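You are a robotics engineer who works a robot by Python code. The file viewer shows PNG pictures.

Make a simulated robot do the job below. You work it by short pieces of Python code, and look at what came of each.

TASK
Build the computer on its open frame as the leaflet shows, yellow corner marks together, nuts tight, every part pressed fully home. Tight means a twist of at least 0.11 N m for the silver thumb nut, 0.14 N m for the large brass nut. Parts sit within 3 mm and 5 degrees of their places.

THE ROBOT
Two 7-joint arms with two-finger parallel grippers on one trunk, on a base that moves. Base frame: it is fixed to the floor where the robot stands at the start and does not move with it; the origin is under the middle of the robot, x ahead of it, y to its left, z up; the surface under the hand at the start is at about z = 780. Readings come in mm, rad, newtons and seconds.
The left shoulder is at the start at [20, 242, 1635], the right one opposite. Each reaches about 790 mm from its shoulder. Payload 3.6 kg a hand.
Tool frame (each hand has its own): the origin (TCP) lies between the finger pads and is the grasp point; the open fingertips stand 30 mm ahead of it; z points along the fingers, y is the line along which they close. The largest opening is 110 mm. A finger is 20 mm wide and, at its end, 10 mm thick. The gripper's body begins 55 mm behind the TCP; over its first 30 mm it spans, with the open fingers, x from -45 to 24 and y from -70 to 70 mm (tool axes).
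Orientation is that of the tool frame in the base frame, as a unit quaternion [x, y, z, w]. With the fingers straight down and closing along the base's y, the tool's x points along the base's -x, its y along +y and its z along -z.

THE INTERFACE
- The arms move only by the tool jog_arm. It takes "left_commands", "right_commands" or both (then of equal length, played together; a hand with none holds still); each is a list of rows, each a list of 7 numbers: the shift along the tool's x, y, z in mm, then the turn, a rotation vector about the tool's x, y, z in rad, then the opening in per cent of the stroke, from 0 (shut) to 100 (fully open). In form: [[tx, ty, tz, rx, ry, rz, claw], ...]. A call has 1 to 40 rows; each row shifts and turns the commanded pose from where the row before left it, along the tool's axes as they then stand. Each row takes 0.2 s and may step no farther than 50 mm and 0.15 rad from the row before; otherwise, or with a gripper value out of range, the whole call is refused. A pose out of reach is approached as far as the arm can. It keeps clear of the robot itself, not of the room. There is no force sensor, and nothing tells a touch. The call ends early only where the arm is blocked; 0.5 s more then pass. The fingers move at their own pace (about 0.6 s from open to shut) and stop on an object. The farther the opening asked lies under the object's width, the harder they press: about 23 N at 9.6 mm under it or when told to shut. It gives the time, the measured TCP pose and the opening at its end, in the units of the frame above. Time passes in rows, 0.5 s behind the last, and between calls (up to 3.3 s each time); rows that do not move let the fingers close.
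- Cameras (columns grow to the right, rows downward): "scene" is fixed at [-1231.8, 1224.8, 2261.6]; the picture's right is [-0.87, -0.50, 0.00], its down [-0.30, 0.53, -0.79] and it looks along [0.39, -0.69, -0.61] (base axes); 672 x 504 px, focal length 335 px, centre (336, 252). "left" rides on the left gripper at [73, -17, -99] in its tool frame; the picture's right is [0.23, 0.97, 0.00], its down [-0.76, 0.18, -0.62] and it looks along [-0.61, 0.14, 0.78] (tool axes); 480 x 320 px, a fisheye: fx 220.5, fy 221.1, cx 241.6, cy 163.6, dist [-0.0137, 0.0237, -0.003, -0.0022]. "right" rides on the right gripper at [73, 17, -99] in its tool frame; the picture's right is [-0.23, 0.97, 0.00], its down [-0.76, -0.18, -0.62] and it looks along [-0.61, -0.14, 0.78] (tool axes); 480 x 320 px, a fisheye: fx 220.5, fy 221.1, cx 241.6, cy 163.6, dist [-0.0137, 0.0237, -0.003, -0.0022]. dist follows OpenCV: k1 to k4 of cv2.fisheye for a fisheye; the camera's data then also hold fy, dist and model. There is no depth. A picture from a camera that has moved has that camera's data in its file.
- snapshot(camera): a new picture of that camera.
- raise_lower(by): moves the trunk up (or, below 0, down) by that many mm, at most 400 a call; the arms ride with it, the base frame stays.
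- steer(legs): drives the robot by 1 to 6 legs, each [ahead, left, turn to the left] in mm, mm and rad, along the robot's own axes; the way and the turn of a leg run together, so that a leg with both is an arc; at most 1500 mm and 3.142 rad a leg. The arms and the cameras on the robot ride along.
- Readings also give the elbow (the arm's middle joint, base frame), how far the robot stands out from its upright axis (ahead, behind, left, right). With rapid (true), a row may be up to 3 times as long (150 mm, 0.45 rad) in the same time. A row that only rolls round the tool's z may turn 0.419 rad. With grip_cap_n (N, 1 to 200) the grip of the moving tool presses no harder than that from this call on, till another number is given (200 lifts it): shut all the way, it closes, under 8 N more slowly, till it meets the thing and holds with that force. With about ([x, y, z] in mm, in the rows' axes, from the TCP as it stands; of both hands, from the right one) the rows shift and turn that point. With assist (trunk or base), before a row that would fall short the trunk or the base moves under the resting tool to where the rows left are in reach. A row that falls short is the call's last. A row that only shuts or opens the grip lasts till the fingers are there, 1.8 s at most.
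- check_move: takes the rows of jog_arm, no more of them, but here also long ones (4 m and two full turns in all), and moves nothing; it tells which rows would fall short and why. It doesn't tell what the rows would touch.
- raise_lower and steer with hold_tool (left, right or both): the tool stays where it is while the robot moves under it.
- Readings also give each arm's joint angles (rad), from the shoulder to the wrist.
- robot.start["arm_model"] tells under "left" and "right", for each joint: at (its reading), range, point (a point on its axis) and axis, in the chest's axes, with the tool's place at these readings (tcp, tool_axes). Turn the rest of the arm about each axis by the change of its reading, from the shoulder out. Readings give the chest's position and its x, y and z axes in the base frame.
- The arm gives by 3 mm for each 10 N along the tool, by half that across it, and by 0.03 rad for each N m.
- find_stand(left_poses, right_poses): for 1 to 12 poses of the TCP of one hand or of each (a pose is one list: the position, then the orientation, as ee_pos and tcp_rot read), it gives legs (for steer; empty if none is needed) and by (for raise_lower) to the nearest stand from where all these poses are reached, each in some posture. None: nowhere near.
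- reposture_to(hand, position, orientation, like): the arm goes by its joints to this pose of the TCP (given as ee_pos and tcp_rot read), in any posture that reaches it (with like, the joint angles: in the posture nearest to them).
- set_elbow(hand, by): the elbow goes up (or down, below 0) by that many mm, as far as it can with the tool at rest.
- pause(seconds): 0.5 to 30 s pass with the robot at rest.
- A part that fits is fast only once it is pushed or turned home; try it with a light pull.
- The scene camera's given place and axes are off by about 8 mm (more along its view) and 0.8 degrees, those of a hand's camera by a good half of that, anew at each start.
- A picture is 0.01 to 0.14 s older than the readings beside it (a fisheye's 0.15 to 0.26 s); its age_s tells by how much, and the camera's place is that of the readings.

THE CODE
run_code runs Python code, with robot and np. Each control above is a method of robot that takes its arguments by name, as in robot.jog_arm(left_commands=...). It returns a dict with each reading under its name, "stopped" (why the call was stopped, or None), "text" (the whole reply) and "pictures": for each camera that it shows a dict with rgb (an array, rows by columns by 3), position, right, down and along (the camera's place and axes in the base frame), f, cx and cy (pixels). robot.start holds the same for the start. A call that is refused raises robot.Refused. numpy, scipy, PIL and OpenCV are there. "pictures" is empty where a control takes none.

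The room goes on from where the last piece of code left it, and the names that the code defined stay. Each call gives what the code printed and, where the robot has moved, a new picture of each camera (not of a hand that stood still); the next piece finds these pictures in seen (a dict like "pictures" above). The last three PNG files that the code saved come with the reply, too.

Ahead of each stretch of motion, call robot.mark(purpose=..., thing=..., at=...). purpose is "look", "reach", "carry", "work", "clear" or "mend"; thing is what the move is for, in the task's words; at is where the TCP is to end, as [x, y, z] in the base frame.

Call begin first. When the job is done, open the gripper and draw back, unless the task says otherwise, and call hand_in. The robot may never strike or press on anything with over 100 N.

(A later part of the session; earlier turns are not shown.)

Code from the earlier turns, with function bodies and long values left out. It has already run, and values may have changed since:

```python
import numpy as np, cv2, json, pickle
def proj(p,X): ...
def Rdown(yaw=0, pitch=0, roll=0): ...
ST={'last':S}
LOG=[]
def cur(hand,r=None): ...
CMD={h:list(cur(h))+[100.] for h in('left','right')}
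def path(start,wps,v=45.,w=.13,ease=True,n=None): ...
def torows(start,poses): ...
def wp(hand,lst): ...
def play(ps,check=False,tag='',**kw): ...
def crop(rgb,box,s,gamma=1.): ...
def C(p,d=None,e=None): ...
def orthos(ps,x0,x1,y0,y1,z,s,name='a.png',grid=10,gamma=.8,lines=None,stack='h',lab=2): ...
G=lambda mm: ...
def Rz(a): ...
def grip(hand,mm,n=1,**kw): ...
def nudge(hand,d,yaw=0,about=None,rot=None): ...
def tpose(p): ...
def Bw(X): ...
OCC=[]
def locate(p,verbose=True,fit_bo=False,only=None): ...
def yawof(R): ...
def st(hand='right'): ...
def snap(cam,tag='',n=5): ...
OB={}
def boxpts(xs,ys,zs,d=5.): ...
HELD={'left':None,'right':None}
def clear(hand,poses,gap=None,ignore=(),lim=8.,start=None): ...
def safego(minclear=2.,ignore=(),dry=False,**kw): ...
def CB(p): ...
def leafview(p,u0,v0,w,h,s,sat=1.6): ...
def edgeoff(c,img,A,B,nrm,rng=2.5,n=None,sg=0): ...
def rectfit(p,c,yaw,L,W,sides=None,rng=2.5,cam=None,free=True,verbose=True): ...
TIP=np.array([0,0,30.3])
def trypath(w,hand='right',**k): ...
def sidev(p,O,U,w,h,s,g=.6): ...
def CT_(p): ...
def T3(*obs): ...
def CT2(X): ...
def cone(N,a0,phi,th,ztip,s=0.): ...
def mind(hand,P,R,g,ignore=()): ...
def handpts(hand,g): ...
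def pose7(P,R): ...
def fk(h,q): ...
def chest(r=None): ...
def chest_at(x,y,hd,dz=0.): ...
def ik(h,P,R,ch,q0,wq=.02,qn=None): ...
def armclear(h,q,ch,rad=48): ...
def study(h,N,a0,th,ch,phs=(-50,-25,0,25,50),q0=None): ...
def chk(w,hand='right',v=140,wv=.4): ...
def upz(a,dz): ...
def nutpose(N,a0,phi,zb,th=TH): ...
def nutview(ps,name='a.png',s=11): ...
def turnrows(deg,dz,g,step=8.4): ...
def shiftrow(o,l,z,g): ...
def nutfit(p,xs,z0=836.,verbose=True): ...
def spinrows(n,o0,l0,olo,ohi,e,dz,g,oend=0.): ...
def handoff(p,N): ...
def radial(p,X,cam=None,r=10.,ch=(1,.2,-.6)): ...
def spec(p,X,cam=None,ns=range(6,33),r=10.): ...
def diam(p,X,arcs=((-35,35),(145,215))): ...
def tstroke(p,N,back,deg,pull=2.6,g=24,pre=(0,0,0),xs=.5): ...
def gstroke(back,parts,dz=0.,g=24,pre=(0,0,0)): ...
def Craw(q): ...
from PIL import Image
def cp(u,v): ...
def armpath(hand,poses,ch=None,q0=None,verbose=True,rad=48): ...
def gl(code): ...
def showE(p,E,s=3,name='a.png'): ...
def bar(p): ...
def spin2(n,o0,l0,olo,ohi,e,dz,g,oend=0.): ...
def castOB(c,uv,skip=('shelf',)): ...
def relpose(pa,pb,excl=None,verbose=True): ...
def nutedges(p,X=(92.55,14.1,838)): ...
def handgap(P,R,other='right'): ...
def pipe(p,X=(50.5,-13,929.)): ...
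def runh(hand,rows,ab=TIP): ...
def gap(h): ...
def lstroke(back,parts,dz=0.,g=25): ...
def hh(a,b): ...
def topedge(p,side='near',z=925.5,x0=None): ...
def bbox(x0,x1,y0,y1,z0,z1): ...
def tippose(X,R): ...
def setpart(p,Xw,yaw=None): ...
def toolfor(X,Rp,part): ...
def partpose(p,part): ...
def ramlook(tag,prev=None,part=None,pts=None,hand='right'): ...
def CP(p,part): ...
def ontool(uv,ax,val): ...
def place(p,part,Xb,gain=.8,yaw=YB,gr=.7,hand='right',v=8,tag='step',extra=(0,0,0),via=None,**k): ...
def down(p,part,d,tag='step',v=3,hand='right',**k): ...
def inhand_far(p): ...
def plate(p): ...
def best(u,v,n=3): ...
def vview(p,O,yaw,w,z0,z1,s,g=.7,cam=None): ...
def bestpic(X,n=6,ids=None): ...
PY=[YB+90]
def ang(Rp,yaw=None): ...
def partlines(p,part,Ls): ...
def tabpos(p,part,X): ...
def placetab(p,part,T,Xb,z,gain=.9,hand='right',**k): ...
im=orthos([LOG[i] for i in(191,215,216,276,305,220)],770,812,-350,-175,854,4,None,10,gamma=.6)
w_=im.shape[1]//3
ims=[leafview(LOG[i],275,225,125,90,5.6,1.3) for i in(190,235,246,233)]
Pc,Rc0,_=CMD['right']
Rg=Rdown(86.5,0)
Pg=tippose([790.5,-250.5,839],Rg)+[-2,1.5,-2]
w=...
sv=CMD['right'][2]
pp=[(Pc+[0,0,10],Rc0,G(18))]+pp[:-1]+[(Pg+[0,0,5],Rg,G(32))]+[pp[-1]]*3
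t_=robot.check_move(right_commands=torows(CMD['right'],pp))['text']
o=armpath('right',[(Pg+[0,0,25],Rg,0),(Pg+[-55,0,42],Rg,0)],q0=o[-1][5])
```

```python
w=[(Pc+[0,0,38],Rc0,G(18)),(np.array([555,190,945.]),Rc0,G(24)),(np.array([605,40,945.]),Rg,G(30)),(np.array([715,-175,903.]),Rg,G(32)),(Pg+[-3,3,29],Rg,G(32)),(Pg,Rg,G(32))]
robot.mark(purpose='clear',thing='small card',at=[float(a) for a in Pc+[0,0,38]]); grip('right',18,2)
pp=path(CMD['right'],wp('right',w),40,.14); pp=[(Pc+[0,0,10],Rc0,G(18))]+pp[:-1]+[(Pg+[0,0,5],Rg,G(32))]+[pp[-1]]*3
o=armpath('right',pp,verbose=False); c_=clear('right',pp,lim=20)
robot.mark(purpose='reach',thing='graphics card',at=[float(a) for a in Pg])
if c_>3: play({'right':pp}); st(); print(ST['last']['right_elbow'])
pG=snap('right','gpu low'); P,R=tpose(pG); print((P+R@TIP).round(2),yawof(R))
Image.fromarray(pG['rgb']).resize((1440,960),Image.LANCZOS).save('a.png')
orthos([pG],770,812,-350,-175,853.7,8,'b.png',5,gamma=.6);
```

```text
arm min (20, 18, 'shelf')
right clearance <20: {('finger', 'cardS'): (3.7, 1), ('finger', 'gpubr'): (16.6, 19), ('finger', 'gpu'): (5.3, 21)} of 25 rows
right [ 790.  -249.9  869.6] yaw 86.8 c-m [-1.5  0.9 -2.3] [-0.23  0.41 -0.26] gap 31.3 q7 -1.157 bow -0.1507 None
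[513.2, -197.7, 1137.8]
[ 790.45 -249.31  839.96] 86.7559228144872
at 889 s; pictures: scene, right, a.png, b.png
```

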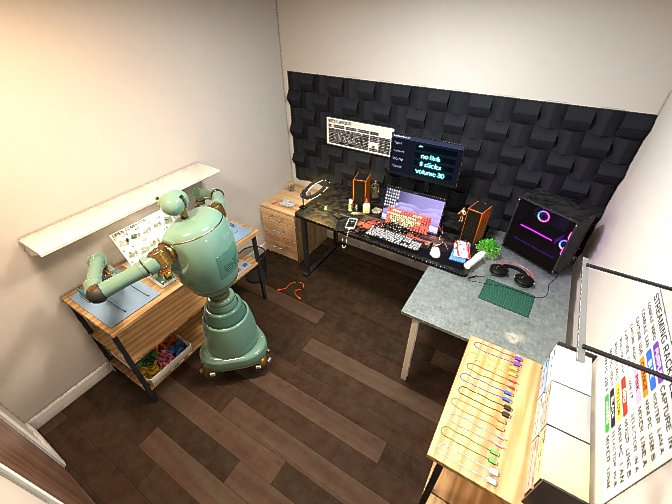

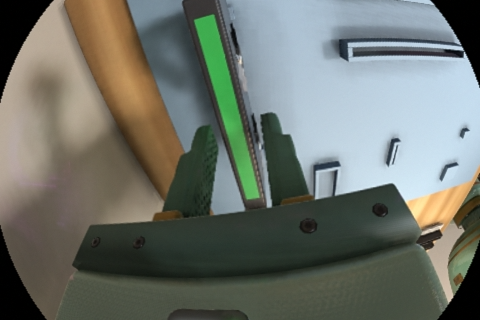

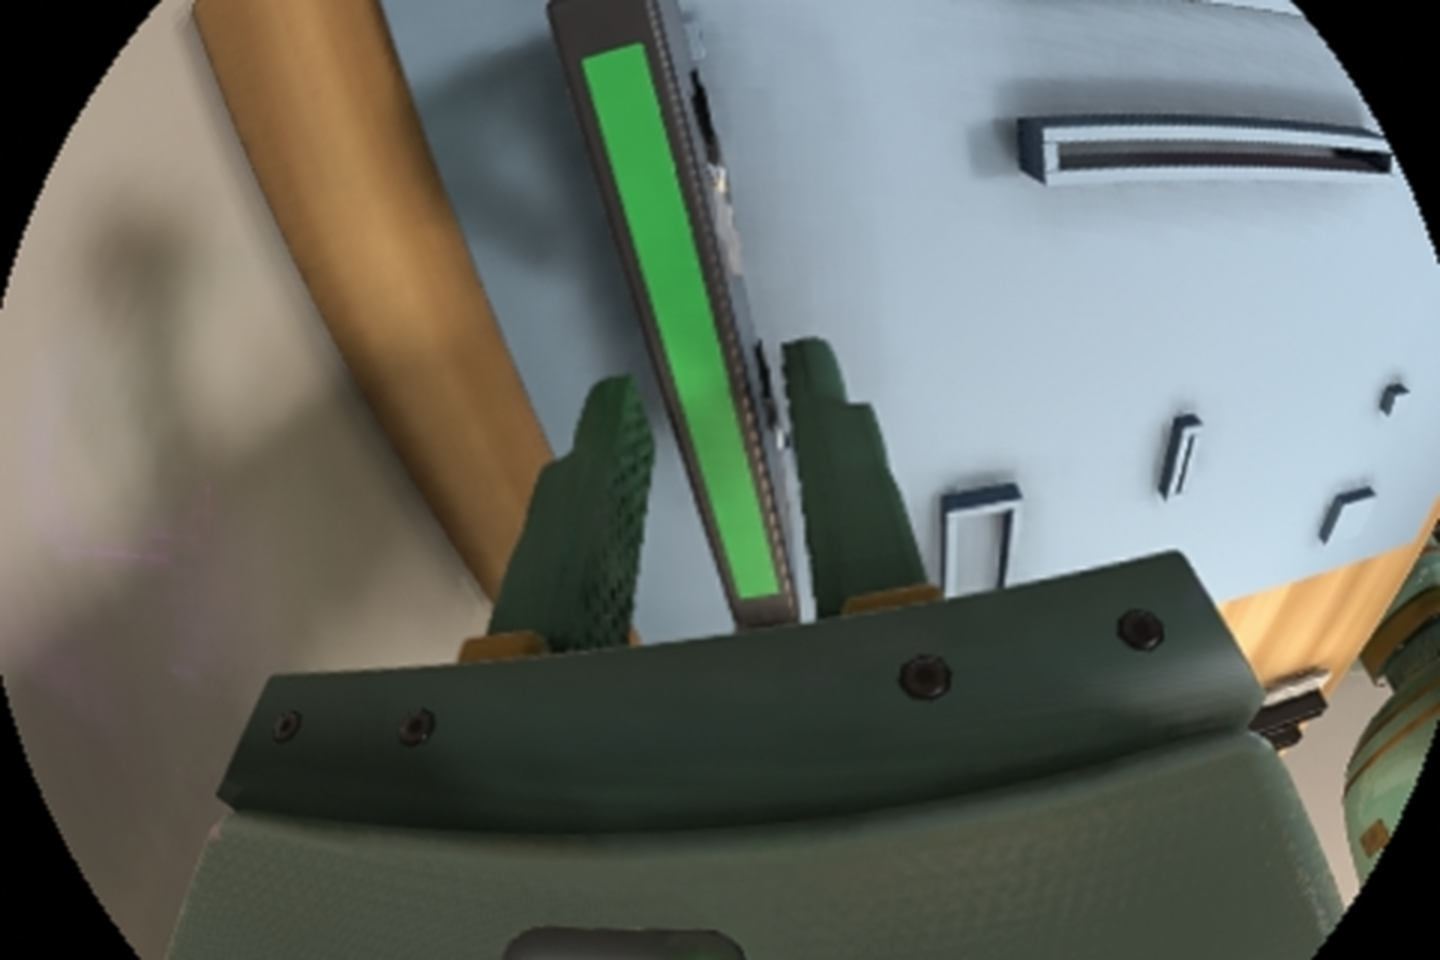

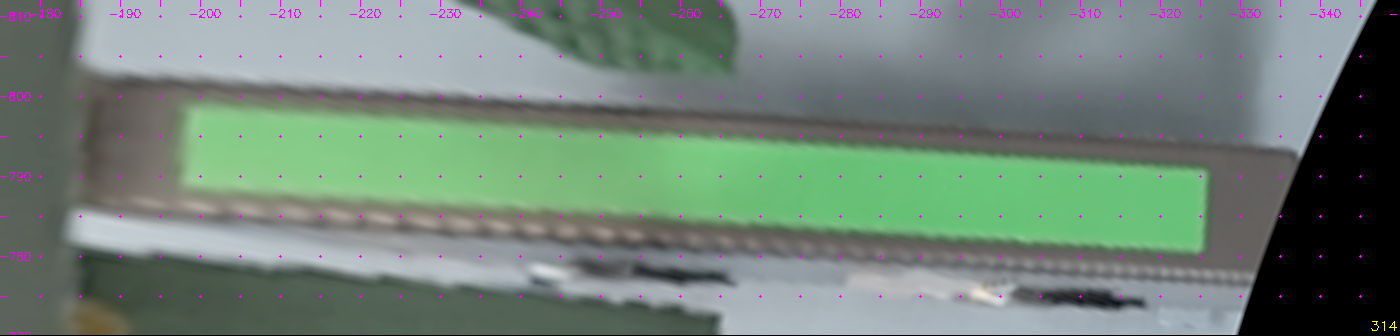

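```python
Pn_,Rn_=nudge('right',[0,-.6,0],-.25)
play({'right':[(Pn_,Rn_,G(27)),(Pn_,Rn_,G(21)),(Pn_,Rn_,G(15)),(Pn_,Rn_,G(6)),(Pn_,Rn_,0),(Pn_,Rn_,0),(Pn_,Rn_,0)]}); st()
pG2=snap('right','gpu grip'); P,R=tpose(pG2); print((P+R@TIP).round(2),yawof(R))
for z in(854.,855.,856.): a=rectfit(pG,[789.7,-262,z],86.5,127,10.5,sides={'+y':[(-58,58)],'-y':[(-58,58)],'+x':[(-3,3)],'-x':[(-3,3)]})
a=rectfit(pG2,[789.7,-262.5,855],86.5,126.6,10.3,sides={'+y':[(-58,-10)],'-y':[(-58,-10)],'-x':[(-3,3)]},free=False)
orthos([pG2],770,812,-350,-175,855,8,'b.png',5,gamma=.6);
```

```text
right [ 792.5 -250.4  869.5] yaw 86.3 c-m [-4.   0.8 -2.2] [-0.24  0.09 -0.02] gap 17.6 q7 -1.159 bow -0.1508 None
[ 791.5  -250.07  839.18] 86.31419647045105
rect 314 [ 789.6  -262.01  854.  ] yaw 86.33 L 127.46 W 10.28 med 0.0 n 98
rect 314 [ 789.4  -262.54  855.  ] yaw 86.33 L 126.41 W 10.19 med 0.03 n 98
rect 314 [ 789.2  -263.09  856.  ] yaw 86.33 L 125.24 W 10.10 med 0.04 n 98
rect 315 [ 790.65 -262.81  855.  ] yaw 86.34 L 126.60 W 10.30 med 0.08 n 41
at 891 s; pictures: scene, right, b.png
```

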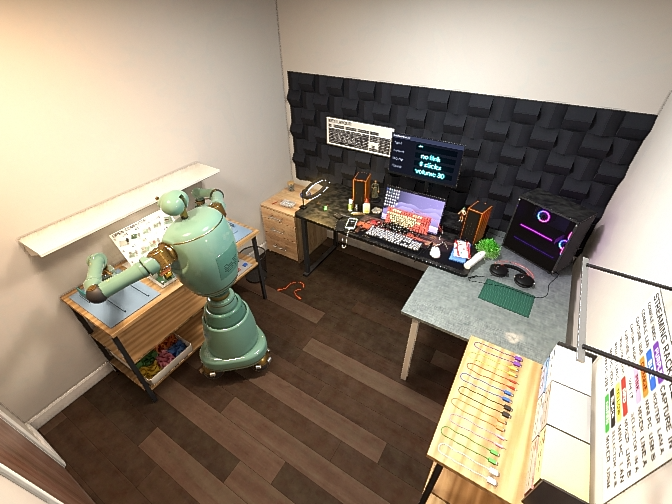

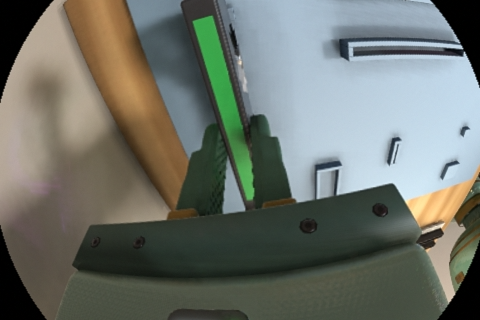

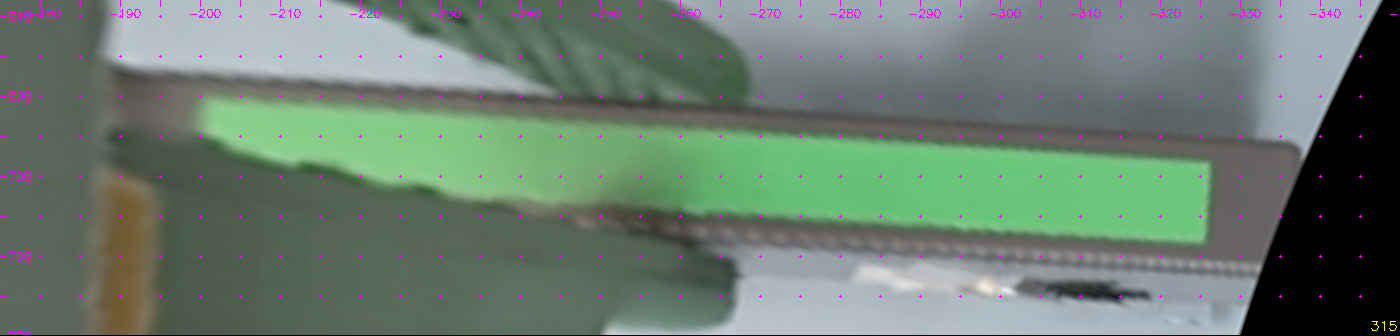

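```python
GP=setpart(pG2,np.array([790.65,-262.85,855.])+12*Rz(86.34)[:,0],86.5); print(GP[0].round(2),GP[1].round(3)); GP[0][1]=0
pts_=np.vstack([boxpts((-87,63),(-9,9.5),(-58,0),4),boxpts((-43,43),(-4,1),(-67.2,-58),4),boxpts((63,64.5),(-11,11),(-58,8),4)])
HELD['right']=pts_@GP[1].T+GP[0]; gpuOB=OB.pop('gpu'); OB.pop('gpubr'); OB['gpuhold']=dict(c=np.array([790,-260,792.5]),h=np.array([12,76,5.]),R=Rz(-3.5))
Pc,Rc0,_=CMD['right']
w=[(Pc+[0,0,22],Rc0,0),(Pc+[-62,6,42],Rc0)]
robot.mark(purpose='carry',thing='graphics card',at=[float(a) for a in Bw(np.array([-59.5,20,885.]))])
armpath('right',path(CMD['right'],wp('right',w),20,.1),verbose=False)
ok=safego(right=w,v=20,w=.1,minclear=4,ignore=('gpuhold',),hold=3); st()
pG3=snap('right','gpu lift'); Image.fromarray(pG3['rgb']).resize((1440,960),Image.LANCZOS).save('a.png')
orthos([pG3],770,812,-350,-175,796,8,'b.png',5,gamma=.7);
```

```text
[ 0.71  0.02 14.47] [[-1.     0.    -0.006]
 [ 0.     1.     0.   ]
 [ 0.006  0.    -1.   ]]
arm min (6, 29, 'shelf')
right clearance <8: {('held', 'table'): (-0.6, 0)} of 8 rows
every row is in reach
NOT RUN
right [ 792.5 -250.4  869.5] yaw 86.3 c-m [-4.   0.8 -2.2] [-0.24  0.09 -0.02] gap 17.6 q7 -1.159 bow -0.1508 None
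at 891 s; pictures: scene, a.png, b.png
```

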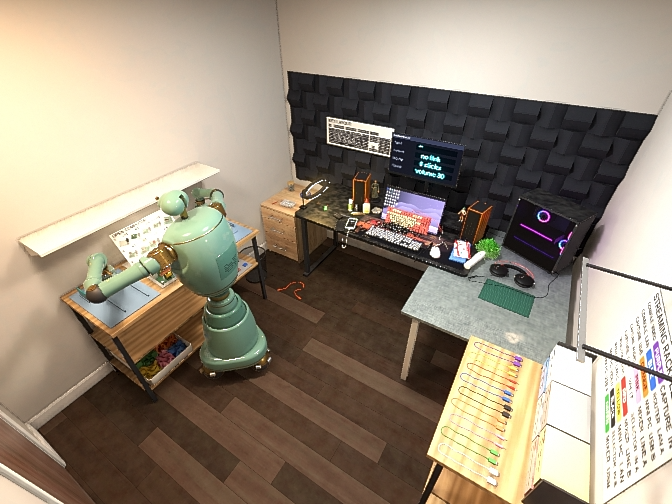

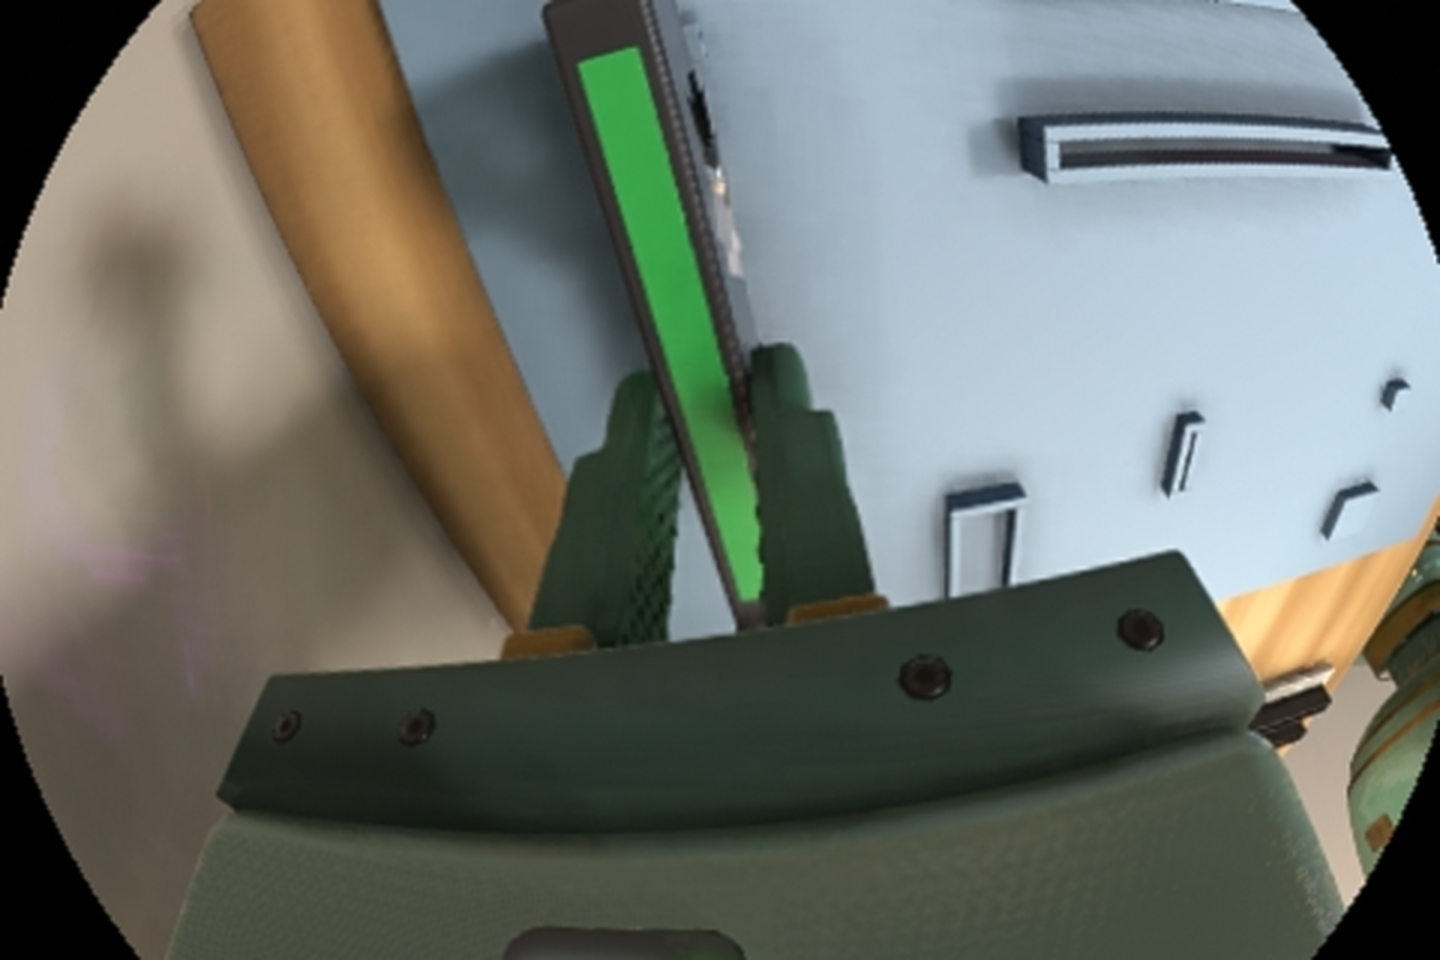

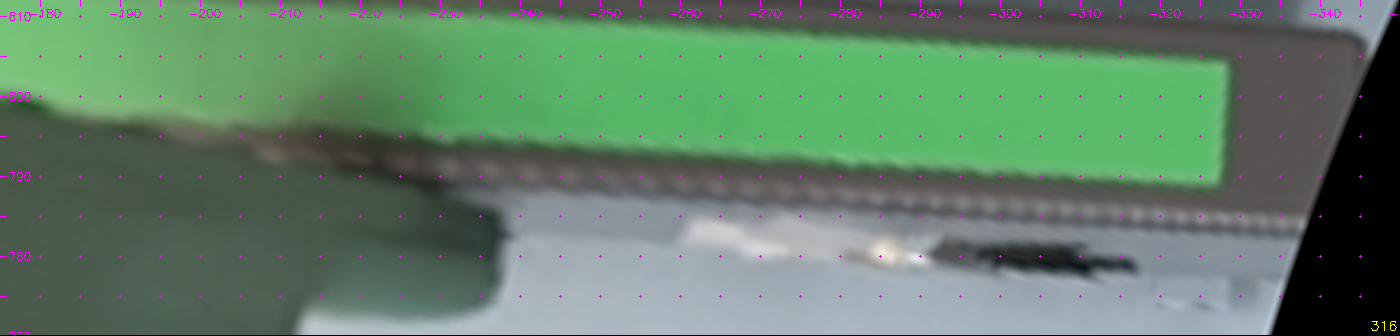

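```python
ok=safego(right=w,v=20,w=.1,minclear=4,ignore=('gpuhold','table'),hold=3); st()
pG3=snap('right','gpu lift'); Image.fromarray(pG3['rgb']).resize((1440,960),Image.LANCZOS).save('a.png')
orthos([pG3],770,812,-350,-175,796,8,'b.png',5,gamma=.7);
a=rectfit(pG3,[-12,0,0],0,126.6,10.3,sides={'+y':[(-58,-10)],'-y':[(-58,-10)],'-x':[(-3,3)]},free=False,cam=CP(pG3,GP))
```

```text
right clearance <8: none of 8 rows
every row is in reach
right [ 728.7 -245.7  911.6] yaw 86.3 c-m [-2.2  2.1 -2.3] [-0.31  0.33 -0.02] gap 17.6 q7 -0.897 bow -0.1509 None
rect 317 [-11.95   0.06   0.  ] yaw 0.08 L 126.60 W 10.30 med 0.08 n 41
at 893 s; pictures: scene, right, a.png, b.png
```

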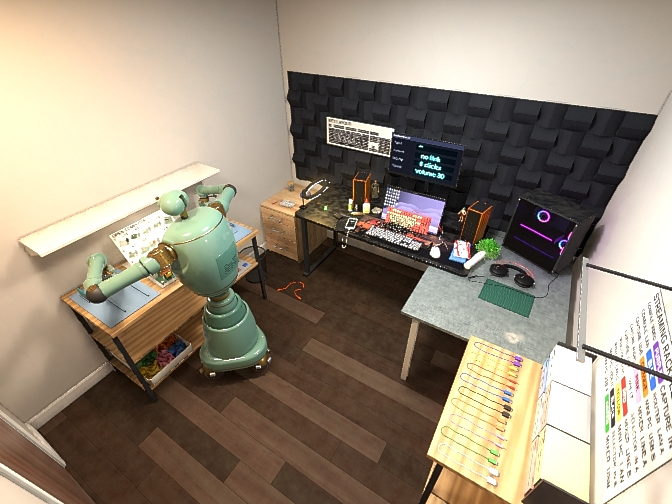

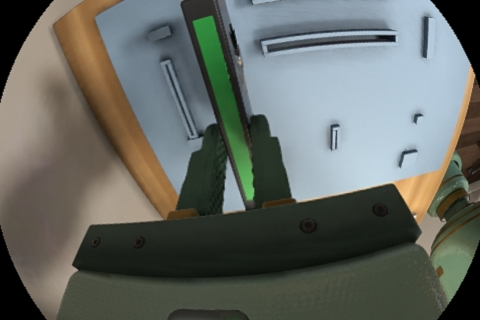

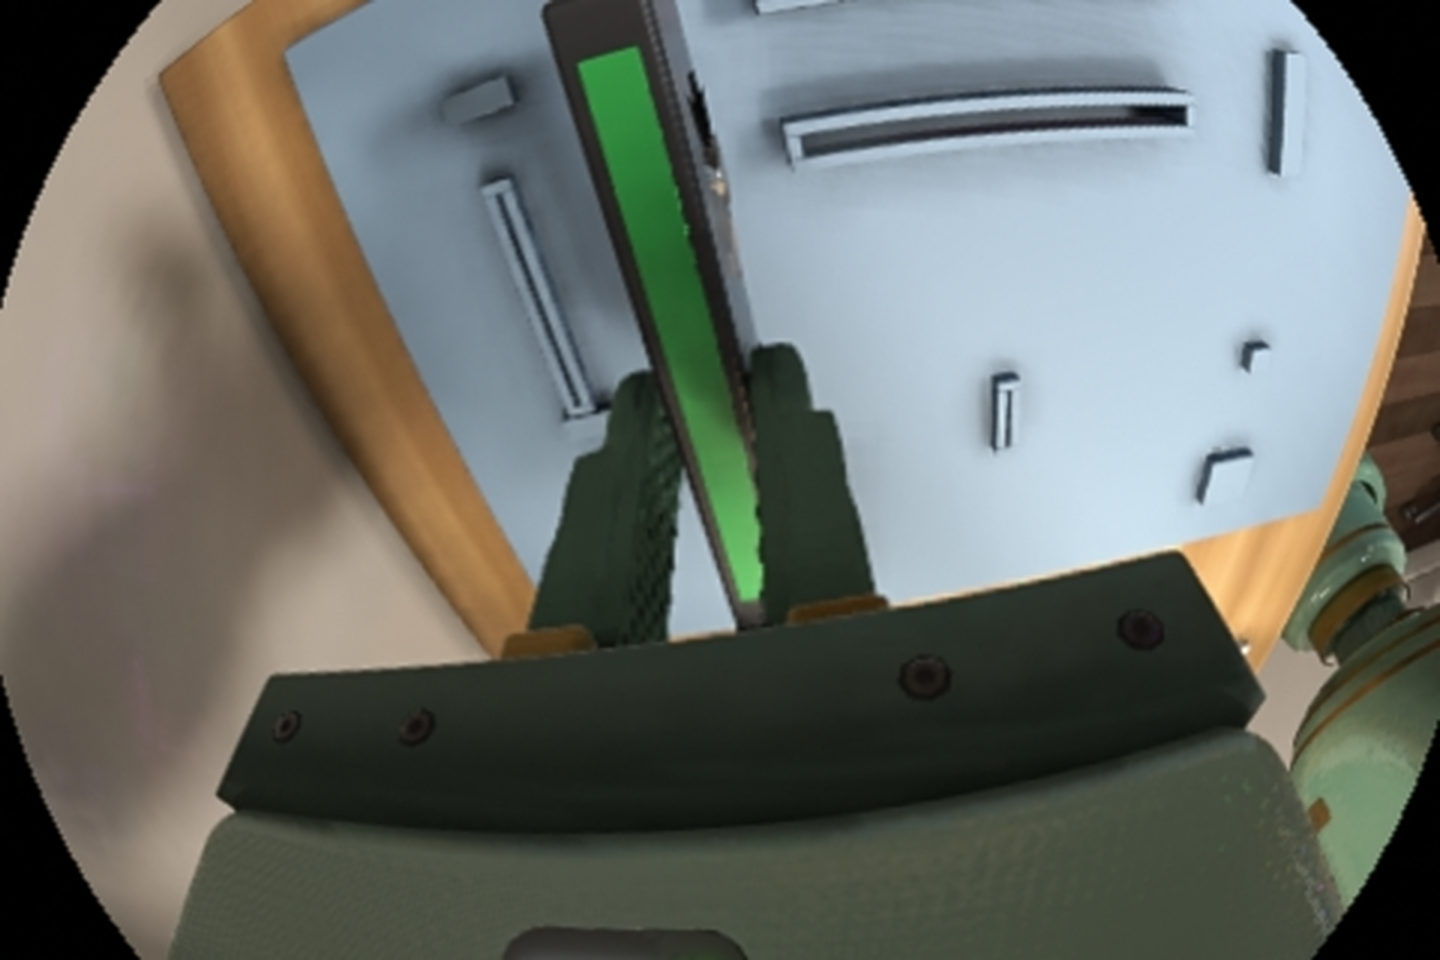

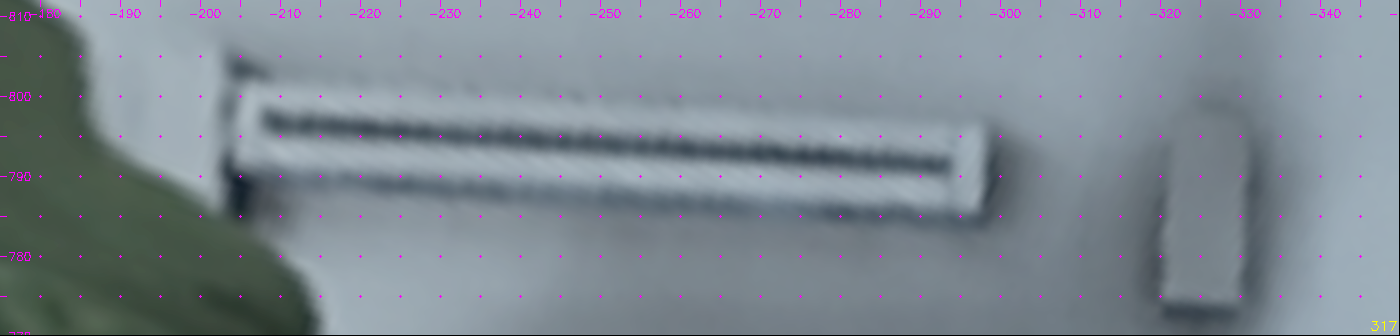

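```python
for i,pts_ in((233,{(100,-100):None,(-100,100):(845,915-503),(-100,-100):(1186,918-503),(.55,14.1):(993,749-503),(-79.2,-58):(1115,889-503),(54.3,40.7):(952,660-503),(38.3,-12):(1039,684-503)}),(190,{(100,100):(73,80),(100,-100):(405,80),(-100,-100):(402,412),(.55,14.1):(215,245),(92.55,14.1):(214,93),(-79.2,-58):(333,382)})):
    pts_={k:v for k,v in pts_.items() if v}; I=leafview(LOG[i],275,225,125,90,5.6,1.3).astype(float); o=700 if i==233 else 0
    src=np.float32([[v[0]-o,v[1]] for v in pts_.values()]); dst=np.float32(list(pts_.keys())); A=np.linalg.lstsq(np.c_[src,np.ones(len(src))],dst,rcond=None)[0]; print(i,'res',(np.c_[src,np.ones(len(src))]@A-dst).round(1).tolist())
    G_=I[...,1]-.5*(I[...,0]+I[...,2]); yy,xx=np.mgrid[:I.shape[0],:I.shape[1]]; XY=np.stack([xx,yy,np.ones_like(xx)],-1)@A
    for lo,hi in((-40,-10),(-10,20),(20,50)):
        m=(XY[...,1]>lo)&(XY[...,1]<hi); xs=np.arange(-80,-44,1.); pr=np.array([I[...,1][m&(np.abs(XY[...,0]-x)<.5)].mean() for x in xs]); w_=np.clip(pr-(pr.max()+np.percentile(pr,30))/2,0,None); print('  strip x',round((w_*xs).sum()/w_.sum(),1))
I=[orthos([q_],690,720,-300,-265,805.7,10,None,5) for q_ in(pG,pG2,pG3)]; I2=[orthos([q_],620,650,-175,-140,796,10,None,5) for q_ in(pG,pG2,pG3)]
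Image.fromarray(np.vstack([np.hstack(I),np.hstack(I2)])).save('a.png')
```

```text
233 res [[0.6, 0.0], [1.5, -0.2], [0.1, 0.7], [-2.6, -0.2], [-1.0, -0.9], [1.4, 0.5]]
  strip x -61.7
  strip x -61.5
  strip x -61.4
190 res [[0.1, -0.1], [-0.0, -0.3], [1.2, 0.2], [0.7, -0.5], [-0.3, 0.7], [-1.6, -0.0]]
  strip x -61.2
  strip x -61.0
  strip x -60.5
at 893 s; pictures: a.png
```

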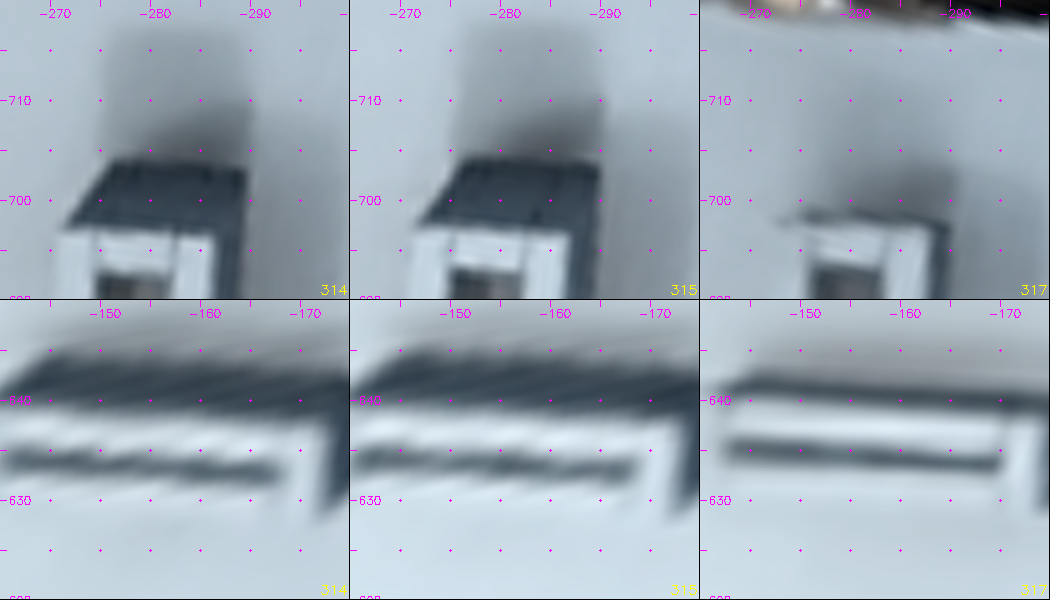

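```python
TG=[0,-2.8,-67.2]
Ph_,Rh_=toolfor(Bw(np.array([-62.3,20.1,891.])),Rz(PY[0]),GP); Ph_=Ph_+[0,1.2,-3.3]
w=[(np.array([640,-190,955.]),Rh_,0),(np.array([612,-40,988.]),Rh_),(np.array([592,100,988.]),Rh_),(np.array([525,245,985.]),Rh_),(Ph_+[-1,-10,50],Rh_),(Ph_+[0,0,10],Rh_),(Ph_,Rh_)]
pp=path(CMD['right'],wp('right',w),40,.13); armpath('right',pp,verbose=False); clear('right',pp,lim=20)
ok=safego(right=w,v=38,w=.13,minclear=4,hold=3); st()
def gpuin(p):
    a=rectfit(p,[-12,0,0],0,126.6,10.3,sides={'+y':[(-58,-10)],'-y':[(-58,-10)],'-x':[(-3,3)]},free=True,cam=CP(p,GP))
if ok:
    p=ramlook('gpu over',part=GP); tabpos(p,GP,TG); gpuin(pG3); gpuin(p); im,d=showE(p,locate(p)); im.save('a.png')
```

```text
arm min (4, 8, 'shelf')
right clearance <20: {('body', 'shelf'): (11.7, 7), ('held', 'psu'): (12.6, 13), ('held', 'cardS'): (18.6, 19), ('held', 'ramS1'): (10.9, 19), ('held', 'ramS2'): (13.5, 19), ('held', 'pcie'): (5.8, 20), ('held', 'ssd1'): (12.5, 20), ('finger', 'cardS'): (12.3, 20), ('held', 'board'): (13.6, 20), ('held', 'chip'): (15.5, 20), ('held', 'ram1'): (17.6, 20), ('held', 'ram2'): (19.3, 20), ('held', 'bat'): (18.0, 20)} of 21 rows
right clearance <8: {('held', 'pcie'): (5.8, 23)} of 24 rows
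every row is in reach
right [515.1 319.4 905.7] yaw 84.0 c-m [-0.5  4.6 -3.5] [-0.27  0.32 -0.44] gap 17.6 q7 1.037 bow -0.1522 None
loc 318 n 75 med 0.18 e [0.84 0.37 0.15] [-0.02  0.01 -0.01] sd [0.29 0.27 0.38]
318 part [-61.03  18.02 891.39] ang [ 0.37 -0.26  0.4 ] cmd-true [-0.9  3.5 -3.7] gap 17.6
   tab [-57.93  18.48 824.2 ]
rect 317 [-11.95   0.04   0.  ] yaw 0.07 L 126.60 W 10.19 med 0.01 n 41
rect 318 [-11.88  -0.03   0.  ] yaw 0.10 L 126.60 W 10.05 med 0.02 n 41
loc 318 n 75 med 0.19 e [0.84 0.37 0.15] [-0.02  0.01 -0.01] sd [0.29 0.27 0.38]
at 899 s; pictures: scene, right, a.png
```

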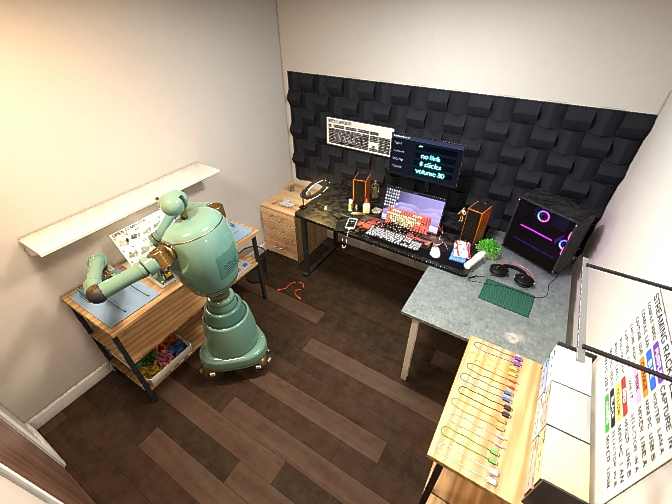

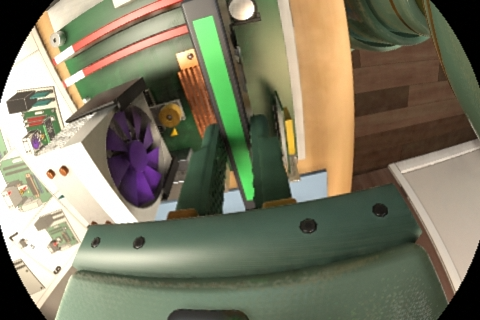

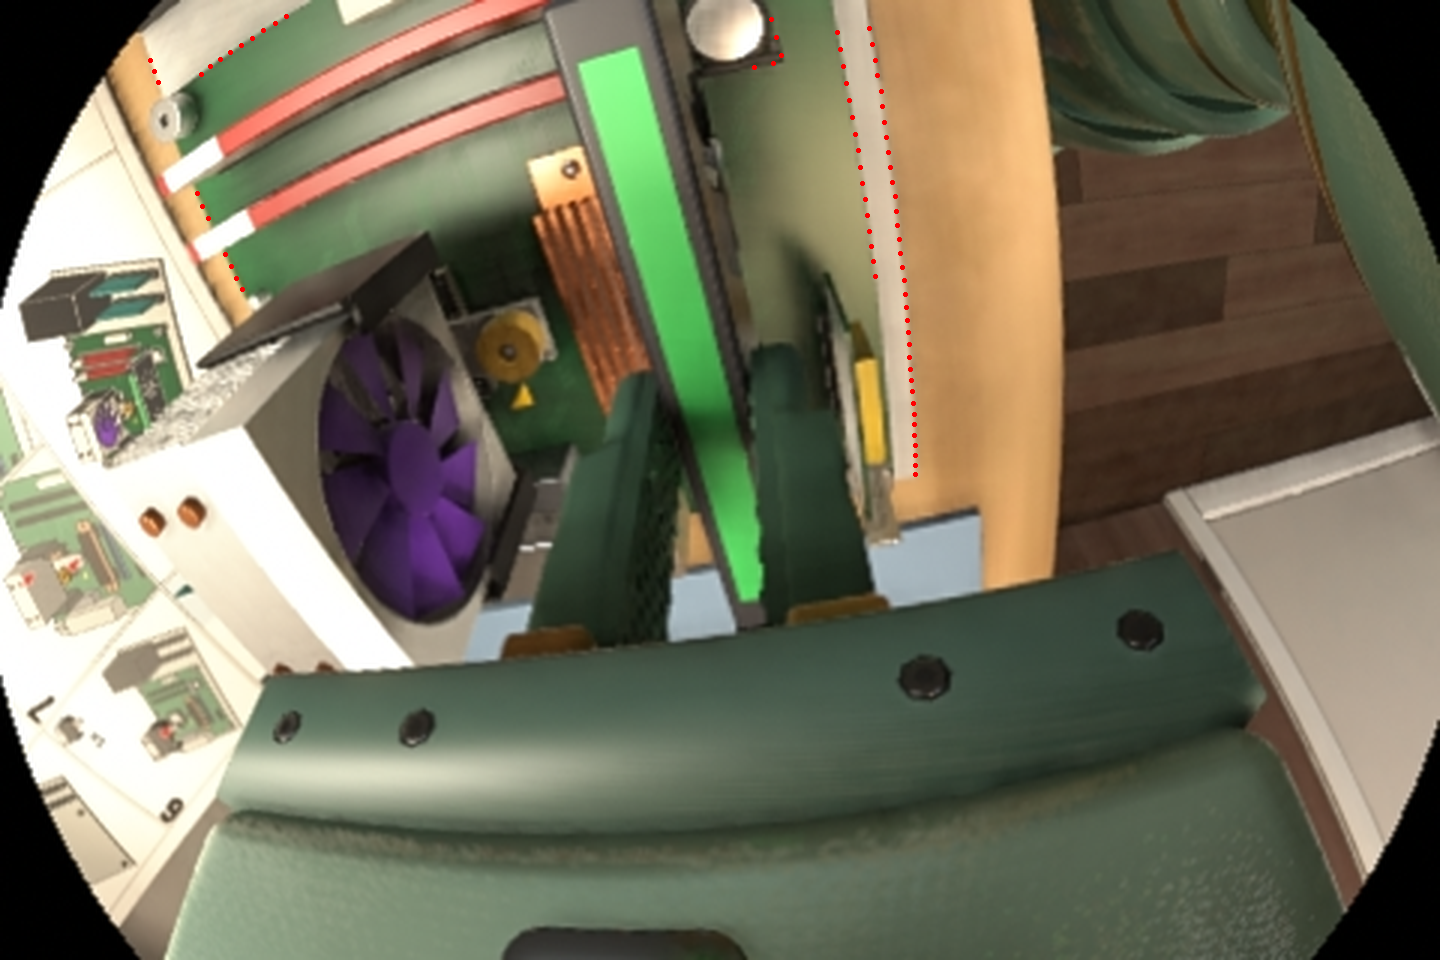

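```python
def cross(p,verbose=True):
    c=CB(p); img=p['rgb'].astype(float)**.8; out={}
    for nm_,yc in(('ram1',-54.2),('ram2',-77.15)):
        v=[]
        for s in(1,-1):
            o=edgeoff(c,img,np.array([-25,yc+s*3.4,843.7]),np.array([20,yc+s*3.4,843.7]),np.array([0,s,0.]),1.6); v.append(yc+s*3.4+s*np.median([a[1] for a in o]))
        out[nm_]=(round(np.mean(v)-yc,2),round(v[0]-v[1],2))
    print(out)
cross(p); cross(LOG[270]); cross(LOG[278])
refs=[LOG[i] for i in(307,248,278,174)]+[p]
I1=orthos([CB(q_) for q_ in refs],-43,-15,-42,-14,817,10,None,5); I2=orthos([CB(q_) for q_ in refs],-93,-65,-72,-44,812,10,None,5); I3=orthos([CB(q_) for q_ in refs],-14,14,0,28,835.5,10,None,5)
Image.fromarray(np.vstack([I1,I2,I3])).save('a.png'); print([CB(q_)['position'].round().tolist() for q_ in refs])
```

```text
{'ram1': (np.float64(0.5), np.float64(5.2)), 'ram2': (np.float64(-0.15), np.float64(5.1))}
{'ram1': (np.float64(0.2), np.float64(6.1)), 'ram2': (np.float64(0.53), np.float64(6.25))}
{'ram1': (np.float64(0.98), np.float64(6.75)), 'ram2': (np.float64(-0.08), np.float64(6.45))}
[[-116.0, -21.0, 982.0], [-33.0, 33.0, 1018.0], [49.0, -5.0, 1113.0], [-49.0, -44.0, 990.0], [-80.0, -55.0, 1002.0]]
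at 899 s; pictures: a.png
```

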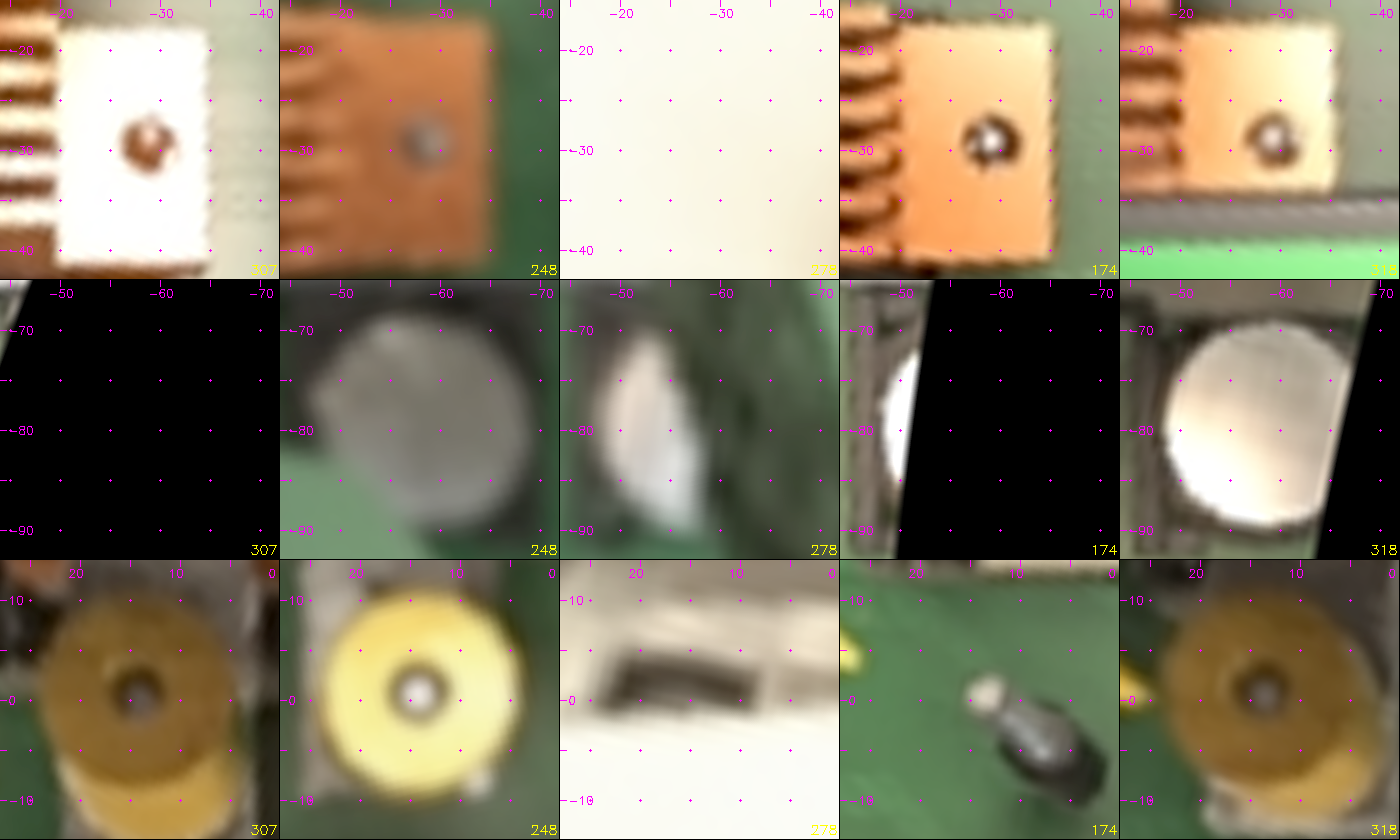

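```python
p=placetab(p,GP,TG,[-59.35,19.8],884.2,v=4); t=tabpos(p,GP,TG)
```

```text
319 part [-61.94  20.29 884.83] ang [-0.    0.18 -0.15] cmd-true [-1.2  2.8 -4.3] gap 17.6
   tab [-59.34  20.28 817.62]
at 900 s; pictures: scene, right
```

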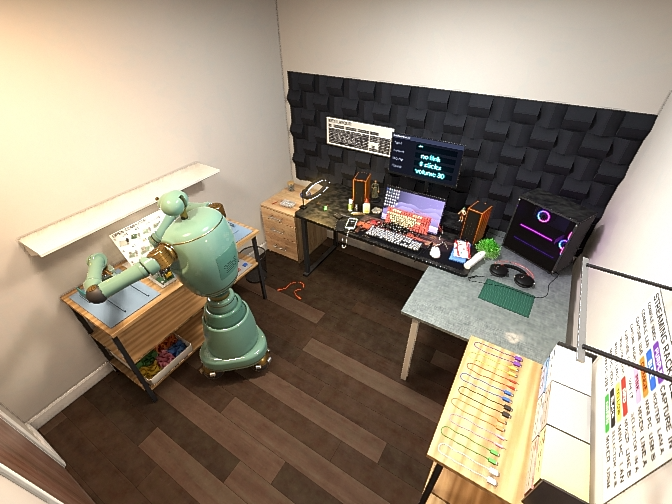

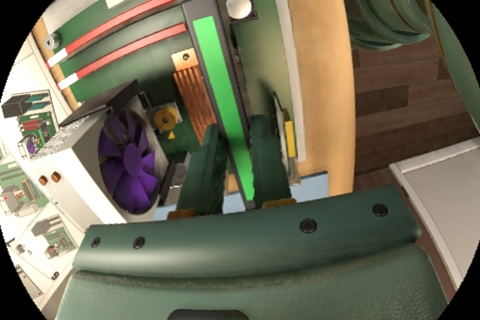

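```python
robot.mark(purpose='work',thing='graphics card',at=[float(a) for a in cur('right')[0]-[0,0,11]])
p=down(p,GP,[0,-.4,-6.3],v=2.1); t=tabpos(p,GP,TG)
```

```text
320 part [-61.78  19.4  880.05] ang [-0.36  0.11 -0.15] cmd-true [-1.3  3.2 -5.8] gap 17.6
   tab [-59.11  18.96 812.85]
at 901 s; pictures: scene, right
```

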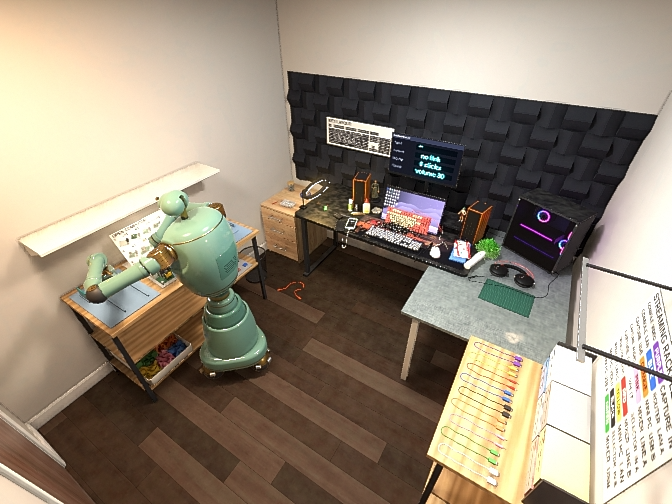

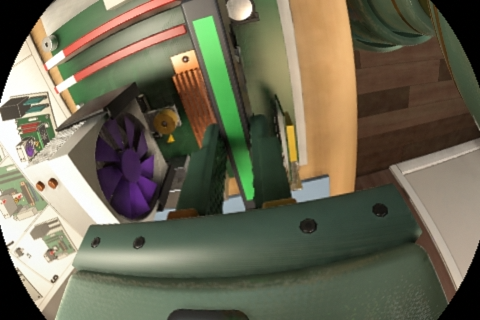

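```python
p=down(p,GP,[0.1,-.7,-3.5],v=2); t=tabpos(p,GP,TG)
if t[2]<812: p=down(p,GP,[0,0,-3.5],v=2); t=tabpos(p,GP,TG)
gpuin(p)
```

```text
321 part [-61.82  19.35 878.9 ] ang [-0.39  0.08 -0.11] cmd-true [-1.2  2.6 -8.2] gap 17.6
   tab [-59.12  18.88 811.7 ]
322 part [-61.72  19.3  877.84] ang [-0.32  0.2  -0.09] cmd-true [ -1.3   2.6 -10.6] gap 17.6
   tab [-59.16  18.92 810.64]
rect 322 [-11.85  -0.01   0.  ] yaw 0.15 L 126.60 W 10.07 med 0.01 n 41
at 903 s; pictures: scene
```

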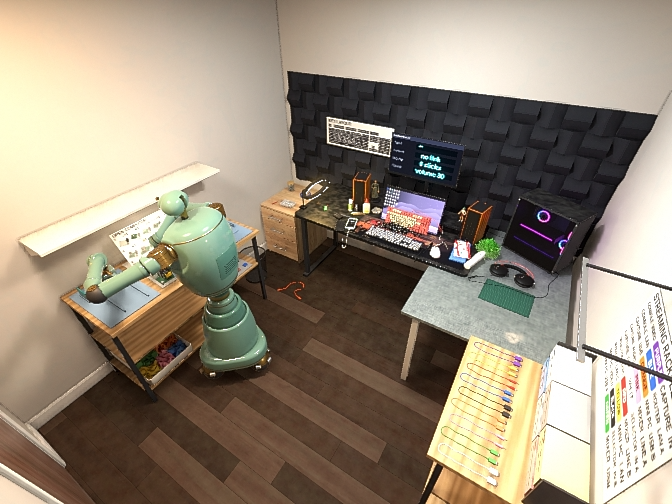

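```python
p=down(p,GP,[0,-.2,-3.5],v=2); t=tabpos(p,GP,TG); gpuin(p)
```

```text
323 part [-61.84  19.05 874.82] ang [-0.12  0.11 -0.11] cmd-true [ -1.2   2.7 -11.1] gap 17.6
   tab [-59.16  18.9  807.61]
rect 323 [-11.81  -0.03   0.  ] yaw 0.12 L 126.60 W 10.05 med 0.01 n 41
at 904 s; pictures: scene
```

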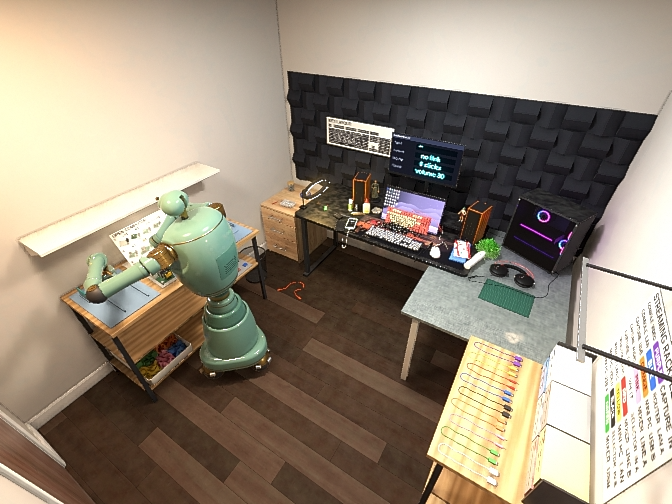

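```python
p=down(p,GP,[0,0,-3.6],v=2); t=tabpos(p,GP,TG); gpuin(p)
```

```text
324 part [-62.36  18.85 874.54] ang [ 0.13  0.04 -0.07] cmd-true [ -0.6   2.9 -14.4] gap 17.6
   tab [-59.62  18.99 807.34]
rect 324 [-11.85  -0.02   0.  ] yaw -0.01 L 126.60 W 10.02 med 0.01 n 41
at 905 s; pictures: scene
```

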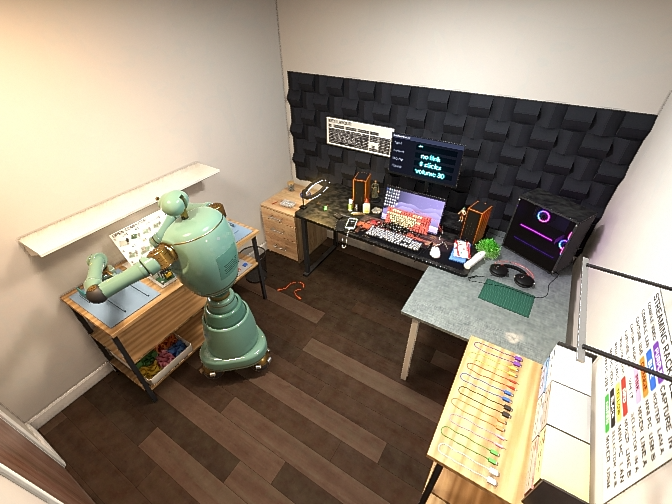

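```python
p=down(p,GP,[0,0,11.7],v=3.4); t=tabpos(p,GP,TG)
b_=best(45,270,10); print(b_)
ims=[leafview(LOG[a[1]],0,212,92,96,7,1.3) for a in b_[:2]]
Image.fromarray(np.hstack(ims)).save('a.png')
b_=best(200,275,10); print(b_)
ims=[leafview(LOG[a[1]],125,212,120,96,6,1.3) for a in b_[:2]]
Image.fromarray(np.hstack(ims)).save('b.png')
pl=snap('left','drives')
ids=[176,177,179,pl['id'],220,278,234,95]; out=[]
for i in ids:
    q_=LOG[i]; u,v=np.round(proj(C(q_),np.array([790,690,825.]))).astype(int); A=np.pad(q_['rgb'],((80,80),(80,80),(0,0)))
    try: I=crop(A,(u+80-60,v+80-60,u+80+60,v+80+60),3,.7); assert I.shape[:2]==(360,360)
    except Exception: I=np.zeros((360,360,3),np.uint8)
    cv2.putText(I,f'{i} {u-60},{v-60}',(3,12),0,.45,(255,0,255),1); out.append(I)
Image.fromarray(np.vstack([np.hstack(out[:4]),np.hstack(out[4:])])).save('c.png')
```

```text
325 part [-61.87  18.82 874.57] ang [ 0.18  0.5  -0.09] cmd-true [-1.2  3.  -2.8] gap 17.6
   tab [-59.66  19.03 807.35]
[(np.float64(1.03), 251), (np.float64(1.03), 231), (np.float64(1.02), 232), (np.float64(1.02), 97), (np.float64(1.01), 226), (np.float64(0.96), 95), (np.float64(0.95), 96), (np.float64(0.91), 94), (np.float64(0.84), 213), (np.float64(0.83), 212)]
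[(np.float64(1.22), 89), (np.float64(1.22), 88), (np.float64(1.2), 87), (np.float64(1.17), 90), (np.float64(1.12), 158), (np.float64(1.12), 157), (np.float64(1.12), 86), (np.float64(1.11), 162), (np.float64(1.11), 161), (np.float64(1.11), 160)]
at 906 s; pictures: scene, a.png, b.png, c.png
```

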